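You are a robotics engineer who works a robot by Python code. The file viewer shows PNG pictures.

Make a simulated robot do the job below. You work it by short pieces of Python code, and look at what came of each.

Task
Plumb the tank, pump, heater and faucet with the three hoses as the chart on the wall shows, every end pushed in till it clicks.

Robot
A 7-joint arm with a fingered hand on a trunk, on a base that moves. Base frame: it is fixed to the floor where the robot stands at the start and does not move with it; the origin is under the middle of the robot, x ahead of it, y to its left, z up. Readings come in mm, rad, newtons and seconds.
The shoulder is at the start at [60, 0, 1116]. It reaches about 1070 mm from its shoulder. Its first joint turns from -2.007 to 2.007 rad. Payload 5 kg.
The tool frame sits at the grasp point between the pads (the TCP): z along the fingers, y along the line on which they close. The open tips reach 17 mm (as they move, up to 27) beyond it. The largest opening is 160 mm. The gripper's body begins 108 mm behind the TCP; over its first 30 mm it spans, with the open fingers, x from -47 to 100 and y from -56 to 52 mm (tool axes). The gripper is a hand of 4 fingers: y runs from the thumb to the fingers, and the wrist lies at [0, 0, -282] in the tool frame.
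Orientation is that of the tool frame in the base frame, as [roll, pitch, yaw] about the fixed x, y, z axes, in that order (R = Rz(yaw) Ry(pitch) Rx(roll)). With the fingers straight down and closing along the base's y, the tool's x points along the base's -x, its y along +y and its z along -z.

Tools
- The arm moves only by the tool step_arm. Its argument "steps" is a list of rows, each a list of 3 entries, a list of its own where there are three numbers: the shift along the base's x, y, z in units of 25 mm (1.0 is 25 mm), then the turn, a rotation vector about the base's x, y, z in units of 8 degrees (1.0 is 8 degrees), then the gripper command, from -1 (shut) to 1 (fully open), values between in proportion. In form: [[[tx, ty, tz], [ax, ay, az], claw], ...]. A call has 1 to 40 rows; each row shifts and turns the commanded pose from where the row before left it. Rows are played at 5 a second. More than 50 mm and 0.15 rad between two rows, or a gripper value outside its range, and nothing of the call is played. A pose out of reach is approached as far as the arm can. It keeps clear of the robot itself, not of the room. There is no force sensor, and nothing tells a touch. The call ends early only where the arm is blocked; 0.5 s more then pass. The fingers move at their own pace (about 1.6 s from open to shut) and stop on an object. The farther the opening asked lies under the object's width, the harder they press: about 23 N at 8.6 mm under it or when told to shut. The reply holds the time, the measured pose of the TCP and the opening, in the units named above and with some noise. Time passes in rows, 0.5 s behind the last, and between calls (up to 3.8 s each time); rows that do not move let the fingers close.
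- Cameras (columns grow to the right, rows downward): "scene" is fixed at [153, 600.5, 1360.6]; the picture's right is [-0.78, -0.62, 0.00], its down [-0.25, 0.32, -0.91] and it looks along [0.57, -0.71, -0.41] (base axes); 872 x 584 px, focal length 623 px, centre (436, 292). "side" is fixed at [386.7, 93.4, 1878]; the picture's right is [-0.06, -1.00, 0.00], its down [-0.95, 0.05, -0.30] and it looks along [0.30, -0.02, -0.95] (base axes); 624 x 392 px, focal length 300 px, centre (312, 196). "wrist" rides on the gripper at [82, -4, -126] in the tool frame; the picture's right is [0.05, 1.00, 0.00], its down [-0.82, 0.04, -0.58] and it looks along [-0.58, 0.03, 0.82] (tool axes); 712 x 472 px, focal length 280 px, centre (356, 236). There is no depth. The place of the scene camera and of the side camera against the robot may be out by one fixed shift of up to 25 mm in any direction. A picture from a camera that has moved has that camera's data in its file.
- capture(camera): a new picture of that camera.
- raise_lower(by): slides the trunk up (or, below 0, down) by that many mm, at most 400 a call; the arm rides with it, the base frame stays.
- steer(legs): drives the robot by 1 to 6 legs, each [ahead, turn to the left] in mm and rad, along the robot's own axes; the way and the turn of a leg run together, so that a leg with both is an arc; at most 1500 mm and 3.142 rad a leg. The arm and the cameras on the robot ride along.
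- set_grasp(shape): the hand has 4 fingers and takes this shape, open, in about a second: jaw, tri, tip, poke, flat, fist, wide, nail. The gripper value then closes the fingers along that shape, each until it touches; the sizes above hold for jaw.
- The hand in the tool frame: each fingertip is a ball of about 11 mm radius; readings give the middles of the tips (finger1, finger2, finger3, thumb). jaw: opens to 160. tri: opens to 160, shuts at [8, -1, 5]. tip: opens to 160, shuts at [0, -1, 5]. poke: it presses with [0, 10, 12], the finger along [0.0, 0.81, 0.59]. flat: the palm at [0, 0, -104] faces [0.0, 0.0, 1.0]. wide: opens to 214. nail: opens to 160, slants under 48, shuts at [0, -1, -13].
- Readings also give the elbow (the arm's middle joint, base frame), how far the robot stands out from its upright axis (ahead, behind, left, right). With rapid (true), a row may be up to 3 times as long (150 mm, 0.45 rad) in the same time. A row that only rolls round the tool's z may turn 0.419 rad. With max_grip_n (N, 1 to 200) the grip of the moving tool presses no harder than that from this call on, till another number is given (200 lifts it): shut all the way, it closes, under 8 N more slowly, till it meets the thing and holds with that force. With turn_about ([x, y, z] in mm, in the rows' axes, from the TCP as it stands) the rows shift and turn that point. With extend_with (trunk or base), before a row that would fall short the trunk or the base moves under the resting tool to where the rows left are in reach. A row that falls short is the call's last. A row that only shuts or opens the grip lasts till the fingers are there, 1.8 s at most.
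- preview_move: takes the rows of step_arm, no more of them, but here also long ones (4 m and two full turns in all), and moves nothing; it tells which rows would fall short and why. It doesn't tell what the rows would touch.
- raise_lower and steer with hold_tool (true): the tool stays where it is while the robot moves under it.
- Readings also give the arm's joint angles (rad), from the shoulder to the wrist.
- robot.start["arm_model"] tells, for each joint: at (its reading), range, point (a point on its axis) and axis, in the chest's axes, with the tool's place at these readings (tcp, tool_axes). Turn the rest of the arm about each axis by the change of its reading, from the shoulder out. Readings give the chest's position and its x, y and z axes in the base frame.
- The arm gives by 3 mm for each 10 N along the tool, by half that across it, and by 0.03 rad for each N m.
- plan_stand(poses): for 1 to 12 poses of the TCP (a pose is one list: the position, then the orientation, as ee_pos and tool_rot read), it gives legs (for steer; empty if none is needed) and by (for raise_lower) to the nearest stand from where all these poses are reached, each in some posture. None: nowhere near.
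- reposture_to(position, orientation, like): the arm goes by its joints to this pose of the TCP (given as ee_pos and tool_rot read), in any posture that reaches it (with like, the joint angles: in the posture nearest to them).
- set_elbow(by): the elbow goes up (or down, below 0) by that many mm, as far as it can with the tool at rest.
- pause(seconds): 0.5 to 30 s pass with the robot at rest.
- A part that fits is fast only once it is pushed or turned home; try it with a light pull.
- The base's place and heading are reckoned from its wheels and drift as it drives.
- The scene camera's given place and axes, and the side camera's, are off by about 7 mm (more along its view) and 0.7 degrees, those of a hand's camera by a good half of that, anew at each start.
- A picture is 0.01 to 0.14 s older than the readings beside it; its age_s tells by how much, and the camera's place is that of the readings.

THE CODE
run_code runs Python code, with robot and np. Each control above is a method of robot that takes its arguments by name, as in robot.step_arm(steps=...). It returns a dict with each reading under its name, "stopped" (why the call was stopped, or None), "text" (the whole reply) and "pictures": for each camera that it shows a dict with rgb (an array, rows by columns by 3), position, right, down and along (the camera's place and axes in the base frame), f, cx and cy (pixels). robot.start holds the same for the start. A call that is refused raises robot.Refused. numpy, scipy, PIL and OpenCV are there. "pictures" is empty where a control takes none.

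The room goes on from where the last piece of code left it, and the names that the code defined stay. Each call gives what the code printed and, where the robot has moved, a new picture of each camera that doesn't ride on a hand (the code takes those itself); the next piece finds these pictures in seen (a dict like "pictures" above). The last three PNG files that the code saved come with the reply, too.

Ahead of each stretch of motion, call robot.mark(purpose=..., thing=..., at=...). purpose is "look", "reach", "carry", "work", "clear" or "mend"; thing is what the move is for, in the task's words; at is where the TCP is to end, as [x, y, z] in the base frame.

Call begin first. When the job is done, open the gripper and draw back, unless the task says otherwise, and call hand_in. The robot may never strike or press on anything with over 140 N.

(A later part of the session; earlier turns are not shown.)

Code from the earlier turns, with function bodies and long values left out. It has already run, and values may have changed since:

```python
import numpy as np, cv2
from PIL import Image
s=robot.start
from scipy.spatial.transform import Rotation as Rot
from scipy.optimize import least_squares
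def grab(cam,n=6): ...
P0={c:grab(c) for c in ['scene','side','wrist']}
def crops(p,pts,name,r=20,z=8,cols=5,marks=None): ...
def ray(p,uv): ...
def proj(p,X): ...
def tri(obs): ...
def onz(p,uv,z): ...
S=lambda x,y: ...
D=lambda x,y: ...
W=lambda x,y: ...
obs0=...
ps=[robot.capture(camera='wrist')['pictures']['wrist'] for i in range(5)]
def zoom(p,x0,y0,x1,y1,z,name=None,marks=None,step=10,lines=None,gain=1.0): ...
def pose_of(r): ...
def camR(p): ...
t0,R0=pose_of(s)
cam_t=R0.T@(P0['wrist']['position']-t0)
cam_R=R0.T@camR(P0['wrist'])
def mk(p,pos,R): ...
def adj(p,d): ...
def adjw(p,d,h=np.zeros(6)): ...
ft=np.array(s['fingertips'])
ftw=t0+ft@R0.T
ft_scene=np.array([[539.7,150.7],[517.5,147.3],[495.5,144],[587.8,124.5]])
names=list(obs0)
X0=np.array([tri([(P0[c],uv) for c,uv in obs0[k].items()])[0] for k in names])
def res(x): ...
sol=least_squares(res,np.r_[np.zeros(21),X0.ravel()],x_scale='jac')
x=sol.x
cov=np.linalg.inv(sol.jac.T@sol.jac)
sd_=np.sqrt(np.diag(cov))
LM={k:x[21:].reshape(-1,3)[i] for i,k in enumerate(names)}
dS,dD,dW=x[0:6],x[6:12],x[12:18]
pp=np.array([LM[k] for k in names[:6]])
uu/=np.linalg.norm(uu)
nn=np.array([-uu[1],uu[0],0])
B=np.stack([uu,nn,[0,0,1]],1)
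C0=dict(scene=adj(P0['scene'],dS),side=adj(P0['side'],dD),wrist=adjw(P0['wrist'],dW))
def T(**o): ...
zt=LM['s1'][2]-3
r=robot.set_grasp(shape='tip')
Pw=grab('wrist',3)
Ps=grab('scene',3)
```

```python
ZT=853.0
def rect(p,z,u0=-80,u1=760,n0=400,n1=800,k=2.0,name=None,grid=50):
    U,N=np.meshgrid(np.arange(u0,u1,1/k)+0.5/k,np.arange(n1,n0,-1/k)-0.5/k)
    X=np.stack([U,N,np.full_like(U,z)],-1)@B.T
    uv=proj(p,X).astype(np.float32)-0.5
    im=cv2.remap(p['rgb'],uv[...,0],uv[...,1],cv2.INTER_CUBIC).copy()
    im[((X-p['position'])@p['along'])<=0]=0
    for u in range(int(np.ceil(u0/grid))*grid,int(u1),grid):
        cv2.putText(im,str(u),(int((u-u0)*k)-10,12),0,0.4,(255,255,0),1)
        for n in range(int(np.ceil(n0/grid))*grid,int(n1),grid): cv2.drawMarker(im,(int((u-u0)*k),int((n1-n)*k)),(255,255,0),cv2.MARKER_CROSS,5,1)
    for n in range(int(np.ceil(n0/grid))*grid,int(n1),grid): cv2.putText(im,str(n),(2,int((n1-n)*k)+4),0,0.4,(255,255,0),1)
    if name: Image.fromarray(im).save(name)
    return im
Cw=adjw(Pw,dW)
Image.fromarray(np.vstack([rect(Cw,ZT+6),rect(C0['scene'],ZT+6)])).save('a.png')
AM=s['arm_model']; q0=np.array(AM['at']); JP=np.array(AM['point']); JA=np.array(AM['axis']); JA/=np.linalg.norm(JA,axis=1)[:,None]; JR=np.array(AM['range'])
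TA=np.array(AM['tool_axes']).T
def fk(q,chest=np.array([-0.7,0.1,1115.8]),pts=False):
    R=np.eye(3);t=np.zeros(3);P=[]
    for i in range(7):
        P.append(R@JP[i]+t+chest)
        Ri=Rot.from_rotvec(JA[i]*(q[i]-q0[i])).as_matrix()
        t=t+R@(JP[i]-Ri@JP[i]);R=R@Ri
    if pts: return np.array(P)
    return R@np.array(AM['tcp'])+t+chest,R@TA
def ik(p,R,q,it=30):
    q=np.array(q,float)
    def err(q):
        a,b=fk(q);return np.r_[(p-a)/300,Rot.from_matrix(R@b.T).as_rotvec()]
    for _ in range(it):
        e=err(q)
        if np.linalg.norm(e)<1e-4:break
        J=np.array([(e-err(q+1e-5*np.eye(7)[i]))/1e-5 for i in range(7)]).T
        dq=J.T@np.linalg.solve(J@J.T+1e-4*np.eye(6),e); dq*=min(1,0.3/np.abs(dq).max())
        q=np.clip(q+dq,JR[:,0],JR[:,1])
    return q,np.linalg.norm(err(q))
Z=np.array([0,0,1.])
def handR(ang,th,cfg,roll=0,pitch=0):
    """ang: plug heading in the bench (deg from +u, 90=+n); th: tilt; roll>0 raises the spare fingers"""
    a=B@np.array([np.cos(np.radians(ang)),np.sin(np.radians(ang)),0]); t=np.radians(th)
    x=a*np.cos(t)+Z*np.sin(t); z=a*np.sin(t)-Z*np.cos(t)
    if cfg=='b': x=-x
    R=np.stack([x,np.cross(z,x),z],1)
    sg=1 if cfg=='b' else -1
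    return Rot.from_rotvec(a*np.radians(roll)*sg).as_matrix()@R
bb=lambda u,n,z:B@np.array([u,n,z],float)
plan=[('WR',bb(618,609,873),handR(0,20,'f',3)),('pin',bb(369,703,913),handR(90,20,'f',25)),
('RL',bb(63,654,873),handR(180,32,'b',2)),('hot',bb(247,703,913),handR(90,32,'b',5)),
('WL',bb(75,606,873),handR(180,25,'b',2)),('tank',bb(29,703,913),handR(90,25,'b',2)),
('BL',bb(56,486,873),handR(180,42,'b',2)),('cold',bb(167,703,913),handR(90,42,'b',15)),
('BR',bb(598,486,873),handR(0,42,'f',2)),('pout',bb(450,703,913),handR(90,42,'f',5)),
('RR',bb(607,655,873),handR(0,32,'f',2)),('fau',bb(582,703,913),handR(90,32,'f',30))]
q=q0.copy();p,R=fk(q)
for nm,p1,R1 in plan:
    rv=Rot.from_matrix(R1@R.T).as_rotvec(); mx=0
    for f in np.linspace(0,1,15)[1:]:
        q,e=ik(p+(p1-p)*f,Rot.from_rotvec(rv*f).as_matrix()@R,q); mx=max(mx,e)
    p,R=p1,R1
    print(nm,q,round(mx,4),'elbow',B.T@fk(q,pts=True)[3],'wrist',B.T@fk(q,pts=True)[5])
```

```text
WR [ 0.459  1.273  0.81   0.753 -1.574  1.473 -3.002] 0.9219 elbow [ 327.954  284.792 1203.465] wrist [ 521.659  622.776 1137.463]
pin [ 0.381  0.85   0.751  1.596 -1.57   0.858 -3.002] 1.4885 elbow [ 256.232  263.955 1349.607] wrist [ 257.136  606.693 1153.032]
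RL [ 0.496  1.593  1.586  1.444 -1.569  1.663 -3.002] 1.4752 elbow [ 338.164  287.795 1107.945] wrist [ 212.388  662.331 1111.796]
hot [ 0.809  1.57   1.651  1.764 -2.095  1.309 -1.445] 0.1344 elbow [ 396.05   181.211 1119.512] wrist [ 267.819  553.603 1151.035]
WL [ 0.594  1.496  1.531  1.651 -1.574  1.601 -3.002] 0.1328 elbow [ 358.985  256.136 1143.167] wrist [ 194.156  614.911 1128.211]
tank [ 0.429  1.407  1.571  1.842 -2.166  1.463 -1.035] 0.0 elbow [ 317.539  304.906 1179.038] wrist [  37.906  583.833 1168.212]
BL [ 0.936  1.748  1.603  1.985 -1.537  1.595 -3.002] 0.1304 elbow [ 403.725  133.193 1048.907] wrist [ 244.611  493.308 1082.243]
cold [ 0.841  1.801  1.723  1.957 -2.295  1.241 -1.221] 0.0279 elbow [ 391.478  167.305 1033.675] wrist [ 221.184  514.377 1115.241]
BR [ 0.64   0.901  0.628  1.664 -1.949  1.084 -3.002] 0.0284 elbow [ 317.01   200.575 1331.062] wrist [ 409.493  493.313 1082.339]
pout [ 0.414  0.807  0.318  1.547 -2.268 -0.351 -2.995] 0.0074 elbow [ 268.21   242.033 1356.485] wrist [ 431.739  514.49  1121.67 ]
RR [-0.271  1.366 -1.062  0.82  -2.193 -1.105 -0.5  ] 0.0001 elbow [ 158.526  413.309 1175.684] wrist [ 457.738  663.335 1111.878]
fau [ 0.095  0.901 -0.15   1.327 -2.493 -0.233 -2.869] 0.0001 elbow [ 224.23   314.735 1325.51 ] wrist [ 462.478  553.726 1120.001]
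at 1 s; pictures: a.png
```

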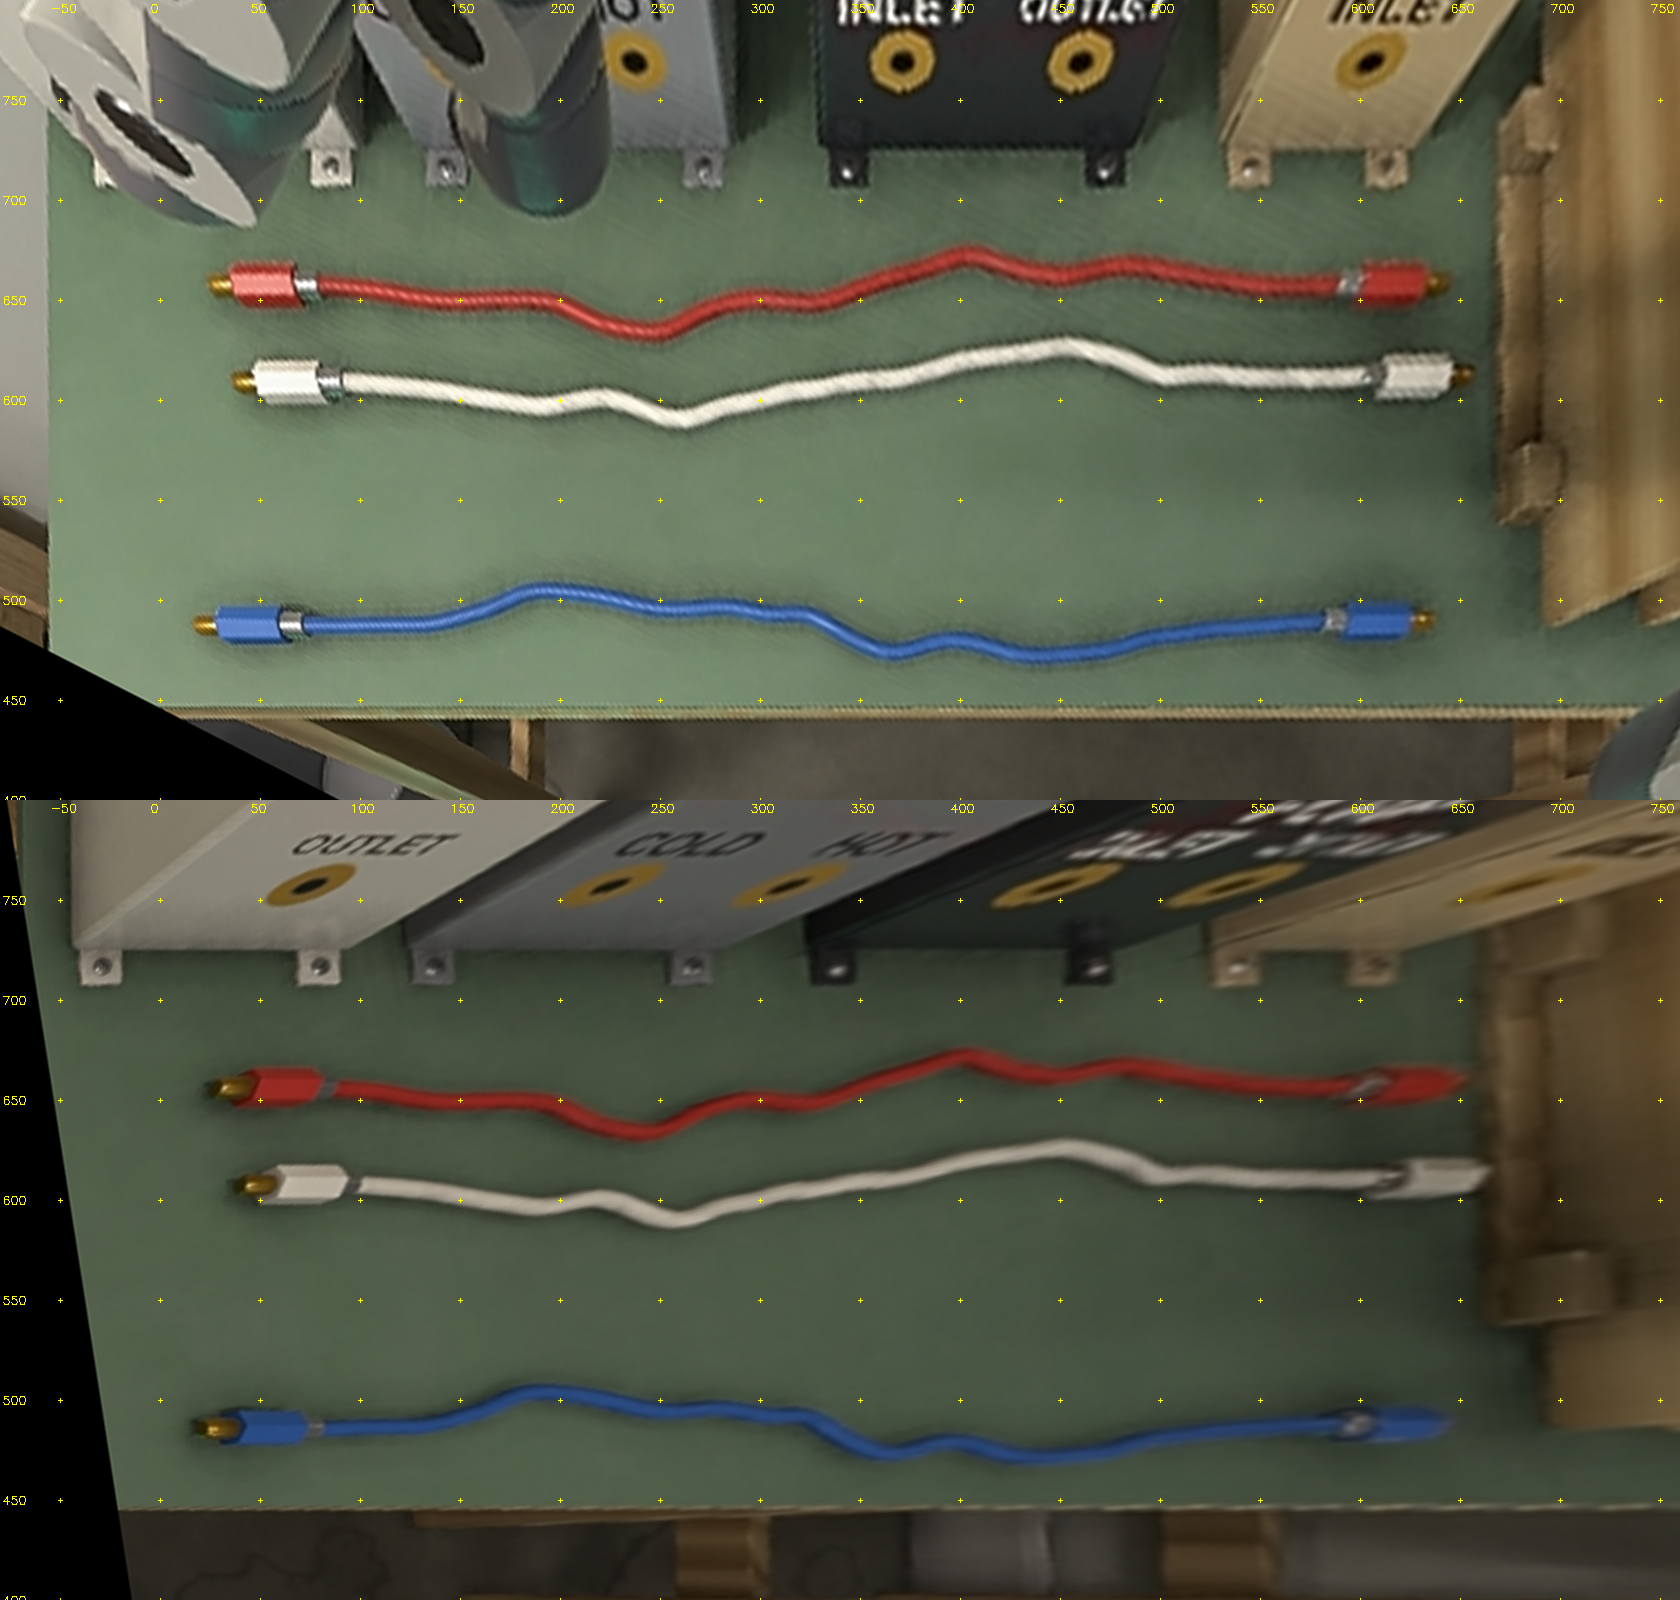

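```python
import time
def rot(a,t):
    K=np.array([[0,-a[2],a[1]],[a[2],0,-a[0]],[-a[1],a[0],0]]);return np.eye(3)+np.sin(t)*K+(1-np.cos(t))*K@K
TCP0=np.array(AM['tcp'])
CH=np.array([-0.7,0.1,1115.8])
def fkJ(q,chest=None):
    chest=CH if chest is None else chest
    R=np.eye(3);t=np.zeros(3);P=np.zeros((7,3));A=np.zeros((7,3))
    for i in range(7):
        P[i]=R@JP[i]+t+chest;A[i]=R@JA[i]
        Ri=rot(JA[i],q[i]-q0[i]);t=t+R@(JP[i]-Ri@JP[i]);R=R@Ri
    p=R@TCP0+t+chest
    J=np.vstack([np.cross(A,p-P).T/300,A.T])
    return p,R@TA,J,P
def rlog(M):
    v=np.array([M[2,1]-M[1,2],M[0,2]-M[2,0],M[1,0]-M[0,1]])/2;sn=np.linalg.norm(v);c=(np.trace(M)-1)/2
    return v if sn<1e-9 else v/sn*np.arctan2(sn,c)
def ik(p,R,q,it=40,chest=None,clip=True):
    q=np.array(q,float)
    for _ in range(it):
        a,b,J,P=fkJ(q,chest);e=np.r_[(p-a)/300,rlog(R@b.T)]
        if np.linalg.norm(e)<1e-4:break
        dq=J.T@np.linalg.solve(J@J.T+1e-4*np.eye(6),e); dq*=min(1,0.4/np.abs(dq).max())
        q=q+dq
        if clip:q=np.clip(q,JR[:,0],JR[:,1])
    return q,np.linalg.norm(e)
margin=lambda q:min((q-JR[:,0]).min(),(JR[:,1]-q).min())
def follow(q,p,R,p1,R1,n=8,chest=None):
    rv=rlog(R1@R.T);mx=0;mg=9;sm=9
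    for f in np.linspace(0,1,n+1)[1:]:
        q,e=ik(p+(p1-p)*f,Rot.from_rotvec(rv*f).as_matrix()@R,q,it=10,chest=chest);mx=max(mx,e);mg=min(mg,margin(q));sm=min(sm,np.linalg.svd(fkJ(q,chest)[2])[1][-1])
    return q,mx,mg,sm
rng=np.random.default_rng(0)
def sols(p,R,N=150,chest=None,elz=1230):
    out=[]
    for _ in range(N):
        q=np.r_[rng.uniform(-0.8,0.9),rng.uniform(0.3,1.2),rng.uniform(-1.2,1.2),1.3,rng.uniform(-2.8,2.8),rng.uniform(-2.5,2.5),rng.uniform(-3,3)]
        q,e=ik(p,R,q,chest=chest,it=25)
        if e<1e-3 and fkJ(q,chest)[3][3][2]>elz and all(np.abs(q-o).max()>0.25 for o in out): out.append(q)
    return out
t=time.time()
for i in range(0,12,2):
    (n0,p0,Ra),(n1,p1,Rb)=plan[i],plan[i+1]
    print(n0,n1)
    L=[]
    for q in sols(p0,Ra,80,elz=1190):
        q1,mx,mg,sm=follow(q,p0,Ra,p1,Rb)
        L.append((np.sign(q[5]),q[2],q,q1,mx,min(mg,margin(q)),sm,fkJ(q)[3][3][2]))
    for l in sorted(L,key=lambda l:l[:2]): print('  ',l[2].round(2),l[3].round(2),'err %.2f mg %.2f sv %.2f elz %d'%l[4:])
print(time.time()-t)
```

```text
46  0.88 -0.35  1.44 -1.88 -1.48 -0.32] [-0.53  0.7  -0.59  1.76 -1.63 -0.76  0.35] err 0.00 mg 0.80 sv 0.26 elz 1333
   [-0.15  0.85  0.12  1.44 -2.29 -1.3  -0.19] [-0.19  0.62 -0.14  1.76 -2.02 -0.52  0.46] err 0.00 mg 0.58 sv 0.22 elz 1340
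   [ 0.04  0.89  0.41  1.44 -2.55 -1.23 -0.06] [ 0.    0.62  0.1   1.76 -2.3  -0.43  0.61] err 0.00 mg 0.31 sv 0.22 elz 1330
   [ 0.22  0.99  0.72  1.44 -2.86 -1.21  0.14] [ 0.18  0.64  0.33  1.76 -2.66 -0.36  0.86] err 0.00 mg 0.00 sv 0.26 elz 1304
   [ 0.45  1.3   1.24  1.44  2.86 -1.38  0.58] [ 0.48  0.76  0.75  1.76  2.73 -0.38  1.6 ] err 0.00 mg 0.00 sv 0.31 elz 1207
   [-0.7   1.   -0.74  1.44  0.6   1.72  1.74] [-0.9   1.07 -1.21  1.76  1.36  1.31  2.9 ] err 0.00 mg 0.10 sv 0.38 elz 1301
   [-0.39  0.86 -0.23  1.44  0.35  1.43  2.02] [-0.61  0.75 -0.71  1.76  1.17  0.84  3.  ] err 0.06 mg 0.00 sv 0.29 elz 1338
   [-0.19  0.85  0.07  1.44  0.16  1.31  2.2 ] [-0.53  0.7  -0.6   1.76  1.12  0.76  3.  ] err 0.11 mg 0.00 sv 0.26 elz 1341
   [ 0.01  0.88  0.37  1.44 -0.06  1.24  2.38] [-0.52  0.7  -0.58  1.76  1.11  0.75  3.  ] err 0.11 mg 0.00 sv 0.26 elz 1332
   [ 0.22  0.98  0.71  1.44 -0.38  1.21  2.6 ] [-0.52  0.7  -0.58  1.76  1.11  0.75  3.  ] err 0.11 mg 0.00 sv 0.26 elz 1305
WL tank
   [-1.05  1.3  -1.35  1.65 -0.9  -2.16 -0.32] [-1.44  1.3  -1.49  1.84 -1.02 -1.41  0.98] err 0.00 mg 0.51 sv 0.42 elz 1209
   [-0.9   0.99 -0.97  1.65 -1.46 -1.69 -0.48] [-1.35  0.95 -1.18  1.84 -1.44 -0.98  0.84] err 0.00 mg 0.61 sv 0.32 elz 1309
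   [-0.54  0.76 -0.41  1.65 -1.99 -1.32 -0.41] [-1.07  0.67 -0.72  1.84 -1.96 -0.6   0.91] err 0.00 mg 0.69 sv 0.25 elz 1371
   [-0.29  0.72 -0.08  1.65 -2.27 -1.19 -0.3 ] [-0.89  0.6  -0.49  1.84 -2.24 -0.48  1.05] err 0.00 mg 0.59 sv 0.23 elz 1381
   [-0.04  0.74  0.27  1.65 -2.56 -1.11 -0.15] [-0.73  0.56 -0.28  1.84 -2.51 -0.42  1.23] err 0.00 mg 0.30 sv 0.24 elz 1377
   [ 0.16  0.8   0.56  1.65 -2.82 -1.08  0.03] [-0.6   0.55 -0.12  1.84 -2.75 -0.39  1.41] err 0.00 mg 0.05 sv 0.26 elz 1362
   [ 0.5   1.11  1.13  1.65  2.86 -1.22  0.54] [-0.22  0.57  0.36  1.84  2.8  -0.4   2.02] err 0.00 mg 0.00 sv 0.27 elz 1274
   [-1.03  1.24 -1.28  1.65  0.74  2.06  1.39] [-1.36  1.88 -1.94  1.84  1.41  2.15  3.  ] err 0.18 mg 0.00 sv 0.44 elz 1231
   [-0.82  0.91 -0.83  1.65  0.61  1.57  1.74] [-1.44  1.45 -1.6   1.84  1.35  1.6   3.  ] err 0.28 mg 0.00 sv 0.39 elz 1332
   [-0.62  0.79 -0.53  1.65  0.47  1.38  1.92] [-1.44  1.36 -1.53  1.84  1.33  1.48  3.  ] err 0.31 mg 0.00 sv 0.32 elz 1364
   [-0.42  0.73 -0.24  1.65  0.31  1.25  2.09] [-1.44  1.34 -1.52  1.84  1.32  1.46  3.  ] err 0.31 mg 0.00 sv 0.30 elz 1378
   [-0.2   0.72  0.06  1.65  0.13  1.15  2.26] [-1.44  1.33 -1.52  1.84  1.32  1.45  3.  ] err 0.32 mg 0.00 sv 0.29 elz 1381
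   [ 0.29  0.87  0.75  1.65 -0.46  1.09  2.73] [-1.44  1.33 -1.52  1.84  1.32  1.45  3.  ] err 0.32 mg 0.00 sv 0.29 elz 1343
BL cold
   [-0.94  1.08 -1.12  1.99 -1.05 -2.14 -0.63] [-0.98  0.98 -1.12  1.96 -0.78 -1.32  0.37] err 0.00 mg 0.57 sv 0.40 elz 1283
   [-0.82  0.92 -0.94  1.99 -1.31 -1.88 -0.72] [-0.87  0.84 -0.93  1.96 -0.93 -1.13  0.23] err 0.00 mg 0.57 sv 0.35 elz 1331
   [-0.6   0.75 -0.65  1.99 -1.6  -1.6  -0.75] [-0.65  0.69 -0.64  1.96 -1.09 -0.89  0.08] err 0.00 mg 0.57 sv 0.28 elz 1376
   [-0.39  0.68 -0.39  1.99 -1.79 -1.43 -0.73] [-0.44  0.62 -0.38  1.96 -1.2  -0.73 -0.01] err 0.00 mg 0.57 sv 0.23 elz 1394
   [-0.17  0.64 -0.12  1.99 -1.97 -1.3  -0.68] [-0.21  0.59 -0.1   1.96 -1.3  -0.57 -0.09] err 0.00 mg 0.57 sv 0.19 elz 1402
   [ 0.25  0.67  0.38  1.99 -2.33 -1.11 -0.5 ] [ 0.27  0.64  0.48  1.96 -1.55 -0.26 -0.21] err 0.00 mg 0.53 sv 0.09 elz 1395
   [ 0.53  0.79  0.73  1.99 -2.67 -1.02 -0.27] [ 0.49  0.75  0.78  1.96 -2.1  -0.05  0.13] err 0.00 mg 0.19 sv 0.13 elz 1366
   [-1.    1.21 -1.24  1.98  0.55  2.38  0.85] [-0.99  2.15 -2.01  1.96  1.88  2.49  3.  ] err 0.00 mg 0.00 sv 0.13 elz 1239
   [-0.91  1.03 -1.07  1.98  0.62  2.06  1.09] [-1.12  1.65 -1.62  1.96  1.71  2.06  2.83] err 0.00 mg 0.17 sv 0.37 elz 1298
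   [-0.64  0.77 -0.69  1.98  0.6   1.63  1.41] [-0.97  0.96 -1.09  1.96  1.61  1.3   2.76] err 0.00 mg 0.24 sv 0.40 elz 1371
   [-0.12  0.64 -0.06  1.98  0.42  1.27  1.77] [-0.34  0.6  -0.25  1.96  1.55  0.65  2.75] err 0.00 mg 0.25 sv 0.21 elz 1403
   [0.29 0.69 0.43 1.98 0.18 1.09 2.07] [0.2  0.62 0.4  1.96 1.48 0.3  2.79] err 0.00 mg 0.21 sv 0.10 elz 1392
   [ 0.51  0.78  0.7   1.98 -0.04  1.02  2.29] [0.45 0.72 0.72 1.96 1.26 0.1  3.  ] err 0.00 mg 0.00 sv 0.08 elz 1370
   [ 0.77  1.03  1.08  1.98 -0.53  1.03  2.71] [0.45 0.72 0.72 1.96 1.26 0.1  3.  ] err 0.01 mg 0.00 sv 0.08 elz 1297
BR pout
   [-0.58  1.27 -1.2   1.66 -1.9  -0.54 -1.24] [-0.47  1.11 -1.06  1.55 -0.93 -1.23 -3.  ] err 0.03 mg 0.00 sv 0.07 elz 1217
   [-0.52  1.14 -1.05  1.66 -2.24 -0.41 -1.08] [ 0.58  0.87  0.57  1.55 -2.86 -0.27 -2.57] err 0.00 mg 0.00 sv 0.17 elz 1259
   [-0.41  1.01 -0.85  1.66 -2.86 -0.32 -0.63] [ 0.58  0.87  0.57  1.55 -2.86 -0.27 -2.57] err 0.00 mg 0.00 sv 0.21 elz 1300
   [-0.3   0.92 -0.67  1.66  2.86 -0.33 -0.17] [ 0.25  0.78  0.08  1.55  0.98  0.46 -0.26] err 0.00 mg 0.00 sv 0.05 elz 1326
   [-0.12  0.83 -0.41  1.66  2.37 -0.44  0.26] [-0.26  0.9  -0.67  1.55  1.39  0.91 -0.53] err 0.00 mg 0.49 sv 0.10 elz 1348
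   [ 0.08  0.79 -0.15  1.66  2.12 -0.58  0.47] [0.55 0.85 0.52 1.55 0.27 0.28 0.33] err 0.00 mg 0.75 sv 0.09 elz 1359
   [ 0.27  0.79  0.11  1.66  1.97 -0.74  0.58] [0.47 0.82 0.4  1.55 0.56 0.32 0.09] err 0.00 mg 0.76 sv 0.11 elz 1359
   [ 0.47  0.83  0.38  1.66  1.86 -0.91  0.66] [ 0.25  0.78  0.08  1.55  0.98  0.46 -0.26] err 0.00 mg 0.76 sv 0.07 elz 1350
   [ 0.82  1.05  0.92  1.66  1.69 -1.34  0.75] [ 0.93  1.26  1.26  1.55  1.94 -0.64 -1.36] err 0.00 mg 0.76 sv 0.19 elz 1287
   [-0.61  1.35 -1.28  1.66  1.08  0.63  1.54] [-0.33  0.95 -0.78  1.55  1.43  1.   -0.54] err 0.00 mg 0.76 sv 0.10 elz 1190
   [-0.53  1.16 -1.08  1.66  0.74  0.43  1.82] [ 0.64  0.9   0.67  1.55 -0.15  0.27  0.68] err 0.00 mg 0.76 sv 0.18 elz 1253
   [-0.41  1.01 -0.85  1.66  0.12  0.32  2.35] [ 0.8   1.03  0.94  1.55 -0.94  0.37  1.25] err 0.00 mg 0.65 sv 0.18 elz 1300
   [-0.29  0.92 -0.67  1.66 -0.46  0.33  2.82] [ 0.16  0.78 -0.04  1.55 -1.79 -0.53  3.  ] err 0.07 mg 0.00 sv 0.05 elz 1326
   [ 0.01  0.8  -0.23  1.66 -1.24  0.54 -3.  ] [ 0.55  0.85  0.52  1.55 -2.72 -0.28 -2.68] err 0.00 mg 0.00 sv 0.07 elz 1356
   [ 0.2   0.79  0.02  1.66 -1.48  0.68 -2.94] [ 0.52  0.84  0.48  1.55 -2.61 -0.29 -2.76] err 0.00 mg 0.06 sv 0.10 elz 1360
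   [ 0.5   0.84  0.43  1.66 -1.8   0.94 -2.97] [ 0.41  0.81  0.32  1.55 -2.26 -0.35 -3.  ] err 0.01 mg 0.00 sv 0.11 elz 1347
   [ 0.96  1.27  1.2   1.66 -2.52  1.63  2.94] [ 0.96  1.4   1.4   1.55 -1.74  0.79  1.44] err 0.00 mg 0.06 sv 0.26 elz 1216
RR fau
   [-0.22  1.3  -0.86  0.82 -2.45 -1.06 -0.43] [ 0.17  0.9  -0.03  1.33 -2.86 -0.2  -2.59] err 0.00 mg 0.00 sv 0.23 elz 1195
   [-0.15  1.23 -0.62  0.82 -2.76 -1.03 -0.32] [ 0.17  0.9  -0.03  1.33 -2.86 -0.2  -2.59] err 0.00 mg 0.00 sv 0.24 elz 1213
   [ 0.08  1.16 -0.02  0.82  2.86 -1.09 -0.03] [ 0.47  0.95  0.47  1.33  2.17 -0.33 -1.56] err 0.00 mg 0.00 sv 0.17 elz 1232
   [ 0.18  1.17  0.24  0.82  2.61 -1.16  0.08] [ 0.55  0.99  0.61  1.33  2.   -0.41 -1.44] err 0.00 mg 0.25 sv 0.16 elz 1230
   [ 0.31  1.23  0.59  0.82  2.32 -1.3   0.21] [ 0.67  1.08  0.85  1.33  1.8  -0.57 -1.33] err 0.00 mg 0.54 sv 0.19 elz 1215
   [-0.23  1.31 -0.9   0.82  0.16  1.06  2.13] [ 0.23  0.9   0.06  1.33 -0.12  0.2   0.7 ] err 0.00 mg 0.78 sv 0.24 elz 1192
   [-0.16  1.24 -0.65  0.82 -0.13  1.03  2.26] [ 0.3   0.9   0.18  1.33 -0.48  0.22  0.99] err 0.00 mg 0.74 sv 0.23 elz 1211
   [-0.04  1.18 -0.31  0.82 -0.53  1.04  2.42] [ 0.39  0.92  0.32  1.33 -0.86  0.26  1.26] err 0.00 mg 0.58 sv 0.18 elz 1228
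   [ 0.13  1.17  0.12  0.82 -1.03  1.12  2.57] [ 0.5   0.96  0.51  1.33 -1.21  0.36  1.44] err 0.00 mg 0.44 sv 0.15 elz 1232
   [ 0.25  1.2   0.42  0.82 -1.37  1.23  2.62] [ 0.58  1.01  0.67  1.33 -1.43  0.45  1.51] err 0.00 mg 0.39 sv 0.17 elz 1223
4.821096181869507
at 1 s; pictures: none, as the robot has not moved
```

```python
print('chart BL',T(scene=S(250,375),side=D(243,440)))
print('chart TL',T(scene=np.array([30.5,11]),side=D(35,133)))
print('tank back top L',T(scene=S(64,708),side=D(90,605)))
pA=bb(120,520,1030); RA=handR(180,33,'b',2.5)
for dz in [0,-150]:
  ch=CH+[0,0,dz]
  for like in ([-0.5,0.8,-0.4,1.5,-1.85,-1.5,-0.33],[-0.2,0.7,0.0,1.5,-2.2,-1.5,-0.33],[-0.5,0.8,-0.4,1.5,0.4,1.5,1.9]):
    qA,e=ik(pA,RA,like,chest=ch);print(dz,qA,e)
    pth=np.array([B.T@fkJ(q0+(qA-q0)*f,CH+[0,0,dz*f])[0] for f in np.linspace(0,1,9)]);print(pth.round().astype(int).tolist())
    q=qA;p,R=pA,RA
    for nm,p1,R1 in [('RL',bb(63,657,873),RA),('hot',bb(247,703,913),handR(90,33,'b',5)),('BL',bb(56,486,873),handR(180,42,'b',2)),('cold',bb(167,703,913),handR(90,42,'b',5)),('WL',bb(75,606,873),handR(180,25,'b',2)),('tank',bb(29,703,913),handR(90,25,'b',2))]:
        q,mx,mg,sm=follow(q,p,R,p1,R1,chest=ch);p,R=p1,R1
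        print('   ',nm,q.round(2),'err %.2f mg %.2f sv %.2f'%(mx,mg,sm))
```

```text
chart BL (array([  91.536,  857.78 , 1070.365]), array([ 1.058,  0.317, -0.305, -0.218]))
chart TL (array([  90.437,  856.777, 1356.748]), array([ 1.825,  1.083, -0.7  , -0.411]))
tank back top L (array([ -39.899,  839.921, 1022.533]), array([ 1.19 ,  0.26 , -0.287, -0.181]))
0 [-0.448  0.453 -0.499  1.76  -1.949 -1.705 -0.294] 1.4948824688282138e-05
[[382, 388, 1216], [497, 400, 1213], [574, 460, 1246], [586, 560, 1278], [527, 666, 1280], [413, 737, 1236], [281, 736, 1159], [172, 656, 1078], [120, 520, 1030]]
    RL [-0.47  0.9  -0.38  1.42 -1.83 -1.53 -0.31] err 0.00 mg 0.82 sv 0.33
    hot [-0.55  0.71 -0.62  1.78 -1.57 -0.77  0.31] err 0.00 mg 0.79 sv 0.26
    BL [-0.42  0.68 -0.42  1.99 -1.77 -1.45 -0.73] err 0.00 mg 0.58 sv 0.29
    cold [-0.57  0.59 -0.44  2.   -1.12 -0.56 -0.23] err 0.00 mg 0.51 sv 0.18
    WL [-0.56  0.76 -0.44  1.65 -1.98 -1.33 -0.42] err 0.00 mg 0.58 sv 0.22
    tank [-1.08  0.67 -0.74  1.84 -1.94 -0.61  0.9 ] err 0.00 mg 0.69 sv 0.25
0 [-0.091  0.41  -0.049  1.76  -2.149 -1.593 -0.213] 1.590382742365454e-06
[[382, 388, 1216], [496, 398, 1215], [571, 459, 1249], [582, 560, 1282], [521, 667, 1283], [406, 737, 1240], [273, 735, 1163], [166, 654, 1082], [120, 520, 1030]]
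    RL [-0.23  0.87 -0.    1.42 -2.16 -1.37 -0.22] err 0.00 mg 0.70 sv 0.33
    hot [-0.26  0.63 -0.24  1.78 -1.87 -0.56  0.36] err 0.00 mg 0.75 sv 0.21
    BL [-0.05  0.64  0.02  1.99 -2.07 -1.24 -0.64] err 0.00 mg 0.58 sv 0.23
    cold [-0.15  0.55  0.06  2.   -1.15 -0.31 -0.49] err 0.00 mg 0.51 sv 0.11
    WL [-0.19  0.72  0.06  1.65 -2.38 -1.15 -0.25] err 0.00 mg 0.48 sv 0.12
    tank [-0.83  0.58 -0.4   1.84 -2.35 -0.45  1.12] err 0.00 mg 0.51 sv 0.23
0 [-0.436  0.45  -0.483  1.759  0.15   1.7    1.815] 1.6089095266049475e-05
[[382, 388, 1216], [352, 414, 1187], [321, 437, 1160], [288, 457, 1135], [254, 474, 1111], [220, 489, 1089], [186, 502, 1069], [153, 512, 1049], [120, 520, 1030]]
    RL [-0.48  0.91 -0.39  1.42  0.43  1.53  1.93] err 0.00 mg 0.82 sv 0.35
    hot [-0.67  0.78 -0.8   1.78  1.25  0.9   2.99] err 0.00 mg 0.01 sv 0.30
    BL [-0.38  0.67 -0.37  1.98  0.52  1.42  1.6 ] err 0.00 mg 0.27 sv 0.32
    cold [-0.73  0.65 -0.64  2.    1.72  0.68  2.66] err 0.00 mg 0.34 sv 0.22
    WL [-0.57  0.77 -0.45  1.65  0.43  1.34  1.97] err 0.00 mg 0.44 sv 0.25
    tank [-1.44  1.35 -1.53  1.84  1.32  1.47  3.  ] err 0.31 mg 0.00 sv 0.31
-150 [-0.414  0.311 -0.457  1.538 -1.842 -2.082  0.108] 8.052056773760506e-07
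[[382, 388, 1216], [507, 412, 1221], [582, 485, 1272], [577, 592, 1326], [492, 697, 1342], [357, 757, 1302], [222, 742, 1212], [134, 654, 1107], [120, 520, 1030]]
    RL [-0.48  0.71 -0.4   1.35 -1.81 -1.79 -0.03] err 0.00 mg 0.67 sv 0.31
    hot [-0.67  0.52 -0.79  1.67 -1.86 -0.97  0.74] err 0.00 mg 0.83 sv 0.32
    BL [-0.49  0.4  -0.49  1.94 -1.84 -1.69 -0.37] err 0.00 mg 0.62 sv 0.34
    cold [-0.77  0.36 -0.68  1.92 -1.77 -0.61  0.47] err 0.00 mg 0.58 sv 0.22
    WL [-0.58  0.55 -0.47  1.56 -2.01 -1.61 -0.13] err 0.00 mg 0.66 sv 0.27
    tank [-1.17  0.46 -0.85  1.72 -2.29 -0.87  1.34] err 0.00 mg 0.57 sv 0.34
-150 [-0.06   0.286 -0.009  1.538 -1.988 -2.001  0.154] 3.0574907966452424e-08
[[382, 388, 1216], [505, 412, 1221], [578, 487, 1272], [571, 596, 1325], [484, 701, 1342], [348, 758, 1302], [213, 741, 1214], [128, 651, 1109], [120, 520, 1030]]
    RL [-0.22  0.67  0.01  1.35 -2.1  -1.65  0.04] err 0.00 mg 0.64 sv 0.32
    hot [-0.35  0.43 -0.35  1.67 -2.18 -0.81  0.85] err 0.00 mg 0.69 sv 0.31
    BL [-0.1   0.36 -0.03  1.94 -2.01 -1.57 -0.32] err 0.00 mg 0.62 sv 0.32
    cold [-0.37  0.3  -0.2   1.92 -2.03 -0.47  0.57] err 0.00 mg 0.58 sv 0.18
    WL [-0.25  0.51 -0.02  1.56 -2.27 -1.5  -0.02] err 0.00 mg 0.60 sv 0.23
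    tank [-0.81  0.36 -0.38  1.72 -2.65 -0.78  1.55] err 0.00 mg 0.21 sv 0.33
-150 [-0.432  0.314 -0.481  1.537 -0.111  2.087  1.828] 1.561255354000122e-06
[[382, 388, 1216], [352, 409, 1187], [321, 430, 1161], [289, 448, 1135], [256, 466, 1111], [222, 482, 1089], [188, 496, 1068], [154, 509, 1049], [120, 520, 1030]]
    RL [-0.51  0.71 -0.44  1.34  0.23  1.8   1.98] err 0.00 mg 0.67 sv 0.33
    hot [-0.94  0.82 -1.32  1.67  1.03  1.36  3.  ] err 0.11 mg 0.00 sv 0.34
    BL [-0.7   0.46 -0.75  1.94  0.31  1.8   1.62] err 0.00 mg 0.15 sv 0.35
    cold [-1.21  0.74 -1.37  1.92  1.3   1.12  3.  ] err 0.05 mg 0.00 sv 0.34
    WL [-0.81  0.65 -0.83  1.56  0.3   1.75  1.87] err 0.00 mg 0.15 sv 0.35
    tank [-1.34  1.52 -2.01  1.72  1.07  2.17  3.  ] err 0.15 mg 0.00 sv 0.35
at 1 s; pictures: none, as the robot has not moved
```

```python
HP=np.array([[30,125,-8],[-30,125,-8],[0,100,10],[0,-106,10],[100,0,-126],[-50,55,-130],[-50,-55,-130],[50,55,-130],[50,-55,-130],[0,0,-282]],float)
def jpath(qa,qb,n=21):
    out=[fkJ(qa+(qb-qa)*f)[:2] for f in np.linspace(0,1,n)]
    P=np.array([o[0] for o in out]); d=P[-1]-P[0]; f=np.clip((P-P[0])@d/(d@d),0,1)
    dev=np.linalg.norm(P-P[0]-f[:,None]*d,axis=1).max()
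    H=np.array([(o[0]+HP@o[1].T)@B for o in out])
    return dev,np.linalg.norm(np.diff(P,axis=0),axis=1).sum(),H[...,1].max(),H[...,2].min(),P@B
pG=bb(70,655,935)
qG,_=ik(pG,RA,[-0.47,0.85,-0.38,1.45,-1.85,-1.55,-0.3])
def cost(x):
    q=np.r_[x[:5],-0.75,x[5]]
    dev,L,nm,zm,P=jpath(q0,q,9); p,R=fkJ(q)[:2]
    return np.r_[max(0,dev-130)/10,L/150,np.linalg.norm(p-pG)/150,max(0,nm-690)/10,max(0,1060-P[-1,2])/10,(q-qG)*[1,1,1,1,1.0,0,1.0],(q-q0)*0.2,np.linalg.norm(rlog(RA@R.T))*1.5]
so=least_squares(cost,np.r_[qG[:5],qG[6]]); qV=np.r_[so.x[:5],-0.75,so.x[5]]
dev,L,nm,zm,P=jpath(q0,qV,11);print(qV,dev,L,nm,zm);print(P.round())
pV,RV=fkJ(qV)[:2];print((B.T@RV).T, np.degrees(np.linalg.norm(rlog(RA@RV.T))))
print(follow(qV,pV,RV,pG,RA,n=20))
```

```text
[-0.505  0.016 -0.514  2.583 -0.498 -0.75  -1.581] 131.78202135350443 434.31192059528 573.2717196965712 979.105197375326
[[ 382.  388. 1216.]
 [ 408.  392. 1183.]
 [ 428.  404. 1156.]
 [ 439.  422. 1133.]
 [ 440.  446. 1113.]
 [ 430.  472. 1096.]
 [ 406.  499. 1082.]
 [ 369.  522. 1071.]
 [ 321.  540. 1064.]
 [ 262.  549. 1060.]
 [ 196.  546. 1061.]]
[[ 0.52  -0.421 -0.744]
 [-0.85  -0.17  -0.498]
 [ 0.083  0.891 -0.446]] 81.51075592309876
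(array([-0.438,  0.803, -0.341,  1.406, -1.876, -1.606, -0.205]), np.float64(2.2028294825412435e-05), np.float64(0.01864037989614209), np.float64(0.22176409445617917))
at 1 s; pictures: none, as the robot has not moved
```

```python
for dz in [0,120,240]:
  ch=CH+[0,0,dz]
  for nm,pk,th,u in [('hot',bb(63,657,873),33,247),('cold',bb(56,486,873),42,167),('tank',bb(75,606,873),30,29)]:
    for roll in [5,20,35]:
        best=None
        for q3 in [-1.2,-0.8,-0.4,0,0.4]:
            Ra=handR(180,th,'b',2);qa,e=ik(pk,Ra,[q3*0.6-0.2,0.9,q3,1.5,0.4,1.5,1.9],chest=ch)
            q,mx,mg,sm=follow(qa,pk,Ra,bb(u,703,913),handR(90,th,'b',roll),chest=ch)
            if e<1e-3 and (best is None or mg-10*mx>best[0]): best=(mg-10*mx,qa.round(2),q.round(2),round(sm,2))
        print(dz,nm,roll,'%.2f'%best[0],*best[1:])
```

```text
0 hot 5 0.13 [-0.71  1.02 -0.77  1.43  0.61  1.77  1.71] [-0.92  1.11 -1.25  1.78  1.4   1.35  2.88] 0.38
0 hot 20 0.14 [-0.71  1.02 -0.77  1.43  0.61  1.77  1.71] [-0.74  1.11 -1.17  1.67  1.3   1.62  2.86] 0.37
0 hot 35 0.17 [-0.71  1.02 -0.77  1.43  0.61  1.77  1.71] [-0.58  1.15 -1.08  1.56  1.21  1.89  2.83] 0.37
0 cold 5 0.51 [0.1  0.65 0.2  1.98 0.31 1.17 1.92] [-0.09  0.55  0.13  2.    1.86  0.28  2.47] 0.1
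0 cold 20 0.23 [-0.55  0.73 -0.58  1.98  0.58  1.55  1.48] [-0.83  0.86 -0.93  1.93  1.56  1.24  2.77] 0.38
0 cold 35 0.23 [-0.69  0.81 -0.76  1.98  0.61  1.69  1.36] [-0.82  1.1  -1.1   1.86  1.48  1.79  2.77] 0.43
0 tank 5 -2.42 [-0.77  0.94 -0.82  1.63  0.62  1.67  1.65] [-1.44  1.23 -1.43  1.92  1.44  1.32  3.  ] 0.39
0 tank 20 -1.26 [-0.77  0.94 -0.82  1.63  0.62  1.67  1.65] [-1.27  1.12 -1.3   1.9   1.43  1.48  3.  ] 0.4
0 tank 35 -0.27 [-0.77  0.94 -0.82  1.63  0.62  1.67  1.65] [-1.08  1.07 -1.15  1.86  1.39  1.68  3.  ] 0.4
120 hot 5 0.26 [-0.56  1.15 -0.52  1.37  0.68  1.49  1.78] [-0.68  1.06 -0.81  1.76  1.58  0.97  2.75] 0.31
120 hot 20 0.23 [-0.65  1.21 -0.68  1.37  0.77  1.6   1.69] [-0.63  1.21 -0.94  1.64  1.47  1.43  2.77] 0.37
120 hot 35 0.21 [-0.65  1.21 -0.68  1.37  0.77  1.6   1.69] [-0.48  1.27 -0.87  1.5   1.34  1.7   2.79] 0.36
120 cold 5 0.56 [-0.46  0.98 -0.45  1.91  0.76  1.41  1.38] [-0.74  0.96 -0.65  1.95  2.02  0.87  2.39] 0.29
120 cold 20 0.63 [0.08 0.92 0.18 1.91 0.42 0.98 1.83] [0.07 0.88 0.2  1.88 1.79 0.53 2.37] 0.18
120 cold 35 0.36 [-0.29  0.93 -0.26  1.91  0.68  1.25  1.51] [-0.35  1.01 -0.42  1.78  1.56  1.24  2.64] 0.38
120 tank 5 0.26 [-0.14  0.97  0.09  1.58  0.26  1.02  2.14] [-0.45  0.76  0.03  1.9   2.09  0.1   2.57] 0.06
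120 tank 20 0.04 [-0.3   0.98 -0.13  1.58  0.45  1.12  1.98] [-0.52  0.82 -0.2   1.87  1.57  0.58  2.96] 0.19
120 tank 35 0.09 [-0.69  1.13 -0.7   1.58  0.79  1.5   1.62] [-0.91  1.14 -0.84  1.81  1.56  1.47  2.91] 0.39
240 hot 5 0.60 [-0.29  1.33 -0.11  1.2   0.49  1.16  1.98] [-0.13  1.1  -0.07  1.64  1.79  0.43  2.4 ] 0.14
240 hot 20 0.30 [-0.5   1.39 -0.46  1.2   0.79  1.38  1.78] [-0.41  1.29 -0.59  1.51  1.56  1.13  2.7 ] 0.32
240 hot 35 0.24 [-0.58  1.44 -0.59  1.2   0.88  1.48  1.71] [-0.35  1.44 -0.69  1.34  1.45  1.52  2.76] 0.32
240 cold 5 0.64 [-0.48  1.29 -0.47  1.74  0.95  1.42  1.26] [-0.67  1.22 -0.54  1.82  2.22  0.93  2.21] 0.33
240 cold 20 0.82 [0.07 1.21 0.16 1.74 0.49 0.87 1.75] [0.19 1.19 0.34 1.74 2.01 0.47 1.98] 0.17
240 cold 35 0.51 [-0.08  1.2  -0.01  1.74  0.66  0.99  1.59] [-0.04  1.23 -0.03  1.62  1.59  0.97  2.49] 0.3
240 tank 5 0.53 [-0.41  1.26 -0.29  1.44  0.72  1.13  1.79] [-0.72  1.07 -0.28  1.79  2.22  0.41  2.48] 0.2
240 tank 20 0.44 [-0.15  1.23  0.08  1.44  0.35  0.92  2.08] [-0.1   1.11  0.31  1.75  2.09  0.25  2.27] 0.08
240 tank 35 0.24 [-0.28  1.23 -0.11  1.44  0.55  1.01  1.92] [-0.29  1.16 -0.04  1.67  1.57  0.81  2.76] 0.26
at 1 s; pictures: none, as the robot has not moved
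```

```python
from scipy.interpolate import CubicSpline, PchipInterpolator
ST={}
def upd(r):
    ST['r']=r; ST['pm'],ST['Rm']=pose_of(r); ST['q']=np.array(r['joint angles']); ST['ft']=np.array(r['fingertips']); ST['w']=r['gripper_width']; ST['chest']=np.array(r['chest position'])
def rep(r=None):
    r=r or ST['r']
    print('t',r['time_s'],'stopped',r['stopped'],'bench',(B.T@ST['pm']).round(1),'meas-cmd',(B.T@(ST['pm']-ST['p'])).round(1),'rot(deg)',np.degrees(B.T@Rot.from_matrix(ST['Rm']@ST['R'].T).as_rotvec()).round(2),'w',r['gripper_width'])
    print('  q',r['joint angles'],'tips',r['fingertips'],'chest z',r['chest position'][2])
G=lambda w:float(np.clip(w/80-1,-1,1))
def rows_from(poses,grips):
    p,R=ST['p'],ST['R'];rows=[]
    for (p1,R1),g in zip(poses,grips):
        rows.append([((p1-p)/25).tolist(),(np.degrees(Rot.from_matrix(R1@R.T).as_rotvec())/8).tolist(),float(g)]);p,R=p1,R1
    return rows
def curve(wps,v=35,w=0.13,acc=0.3,start=None):
    """smooth path through waypoints [(p,R)], v mm/row, w rad/row"""
    W_=[start or (ST['p'],ST['R'])]+list(wps)
    rv=[Rot.from_matrix(W_[i+1][1]@W_[i][1].T).as_rotvec() for i in range(len(W_)-1)]
    d=np.array([max(np.linalg.norm(W_[i+1][0]-W_[i][0])/v,np.linalg.norm(rv[i])/w,1e-3) for i in range(len(rv))]);tk=np.r_[0,np.cumsum(d)]
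    PP=PchipInterpolator(tk,np.array([x[0] for x in W_])@B)
    def at(t):
        i=min(np.searchsorted(tk,t,side='right')-1,len(rv)-1);f=(t-tk[i])/d[i]
        return B@PP(t),Rot.from_rotvec(rv[i]*f).as_matrix()@W_[i][1]
    ts=np.linspace(0,tk[-1],400);Ps_=PP(ts)
    ds=np.maximum(np.linalg.norm(np.diff(Ps_,axis=0),axis=1)/v,np.array([np.linalg.norm(rv[min(np.searchsorted(tk,t,side='right')-1,len(rv)-1)])/d[min(np.searchsorted(tk,t,side='right')-1,len(rv)-1)] for t in ts[:-1]])*(ts[1]-ts[0])/w)
    S_=np.r_[0,np.cumsum(ds+1e-9)];L=S_[-1];n=1
    while True:
        k=np.arange(n);pr=np.minimum(1,np.minimum(k+1,n-k)*acc)
        if pr.sum()>=L:break
        n+=1
    ss=np.cumsum(pr)/pr.sum()*L
    return [at(min(np.interp(x,S_,ts),tk[-1])) for x in ss]
def play(poses,grips=None,**kw):
    if grips is None: grips=ST['g']
    if np.isscalar(grips): grips=[grips]*len(poses)
    for i in range(0,len(poses),40):
        ch=poses[i:i+40]
        r=robot.step_arm(steps=rows_from(ch,grips[i:i+40]),**kw)
        ST['p'],ST['R']=ch[-1];ST['g']=grips[i:i+40][-1];upd(r);rep()
        if r['stopped']: print(r['text']);break
    return r
def preview(poses):
    r=robot.preview_move(steps=rows_from(poses,[ST['g']]*len(poses)));print(r['text'])
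robot.mark(purpose='reach',thing='red hose, heater end',at=bb(63,657,872).round().tolist())
r=robot.raise_lower(by=230,hold_tool=True);upd(r)
ST['p'],ST['R'],ST['g']=ST['pm'].copy(),ST['Rm'].copy(),1.0
rep()
def slerp(Ra,Rb,f): return Rot.from_rotvec(Rot.from_matrix(Rb@Ra.T).as_rotvec()*f).as_matrix()@Ra
# start heading in the bench is 60 deg; turn clockwise by 240 deg to 180
wp=[(bb(290,440,1170),handR(-20,8,'b')),(bb(190,510,1100),handR(-100,18,'b',1)),(bb(90,625,975),handR(180,33,'b',2))]
preview(wp+[(bb(63,657,872),RA),(bb(100,650,930),RA),(bb(247,670,913),handR(90,33,'b',5)),(bb(247,705,913),handR(90,33,'b',5)),(bb(150,560,980),handR(135,38,'b',3)),(bb(54,487,872),handR(180,42,'b',2)),(bb(167,705,913),handR(90,42,'b',5)),(bb(75,609,872),handR(180,30,'b',2)),(bb(29,705,913),handR(90,30,'b',5))])
```

```text
t 4.8 stopped None bench [ 382.   388.7 1214.7] meas-cmd [0. 0. 0.] rot(deg) [0. 0. 0.] w 160.0
  q [0.124, 0.3, -0.187, 1.927, -0.222, 1.079, -2.208] tips [[30.0, 124.6, -16.0], [-0.5, 90.0, 6.0], [-30.3, 124.4, -15.1], [0.1, -93.1, 4.3]] chest z 1345.9
every row is in reach
fingertips at the last pose, as now bent (base frame): [[534.0, 418.0, 923.0], [582.0, 406.0, 917.0], [580.0, 442.0, 953.0], [673.0, 248.0, 903.0]]
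at 5 s; pictures: scene, side
```

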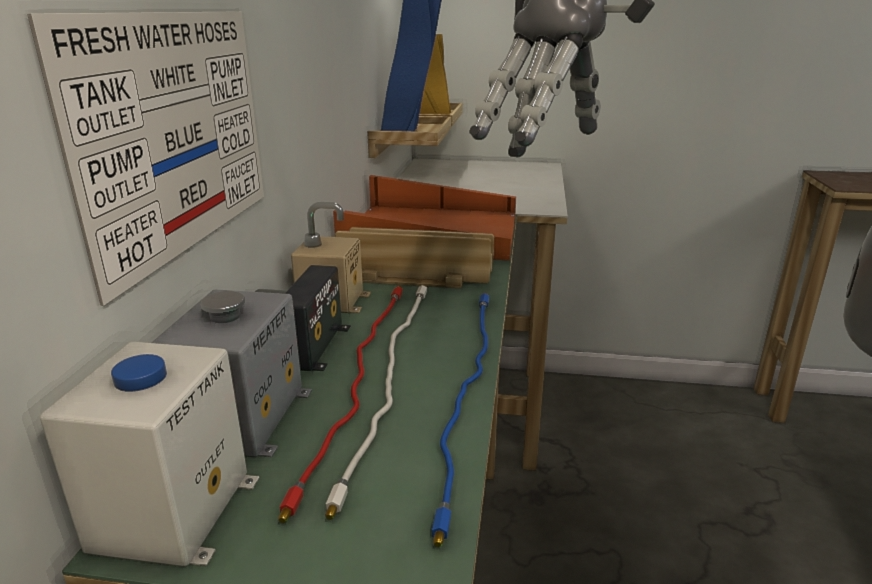

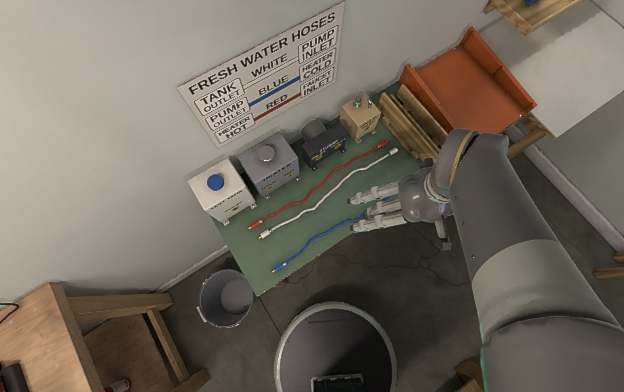

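```python
VIEWS=[dict(p=P0['wrist'],tag='start')]
def look(tag,n=3,show=True):
    p=grab('wrist',n); V=dict(p=p,tag=tag,pm=ST['pm'].copy(),Rm=ST['Rm'].copy(),ft=ST['ft'].copy(),q=ST['q'].copy(),scene=grab('scene',n+2)); VIEWS.append(V)
    if show: zoom(p,0,0,712,472,2,'w.png',step=50)
    return V
RA=handR(180,35,'b',0.5)
wp=[(bb(290,440,1165),handR(-20,8,'b')),(bb(185,520,1075),handR(-100,18,'b',0)),(bb(85,645,950),RA)]
ps=curve(wp,v=35,w=0.145,acc=0.35);print(len(ps))
gs=list(np.interp(np.arange(len(ps)),[0,4,18,99],[1,1,G(34),G(34)]))
play(ps,gs)
V=look('RLpre')
print(proj(adjw(V['p'],dW),[LM[k] for k in ['rL','wL','bL','tank','s1','s2']]))
```

```text
32
t 11.7 stopped None bench [ 85.6 643.6 951.5] meas-cmd [ 0.6 -1.4  1.5] rot(deg) [-0.04  0.01 -0.05] w 32.5
  q [-0.522, 1.216, -0.543, 1.377, 0.752, 1.508, 1.655] tips [[30.0, 124.6, -16.0], [0.2, 27.2, 7.1], [-30.3, 124.4, -15.1], [0.4, -29.8, 4.1]] chest z 1344.7
[[341.827 129.326]
 [410.9   119.772]
 [560.627 145.804]
 [244.837 191.871]
 [278.293 176.597]
 [240.879  84.89 ]]
at 12 s; pictures: scene, side, w.png
```

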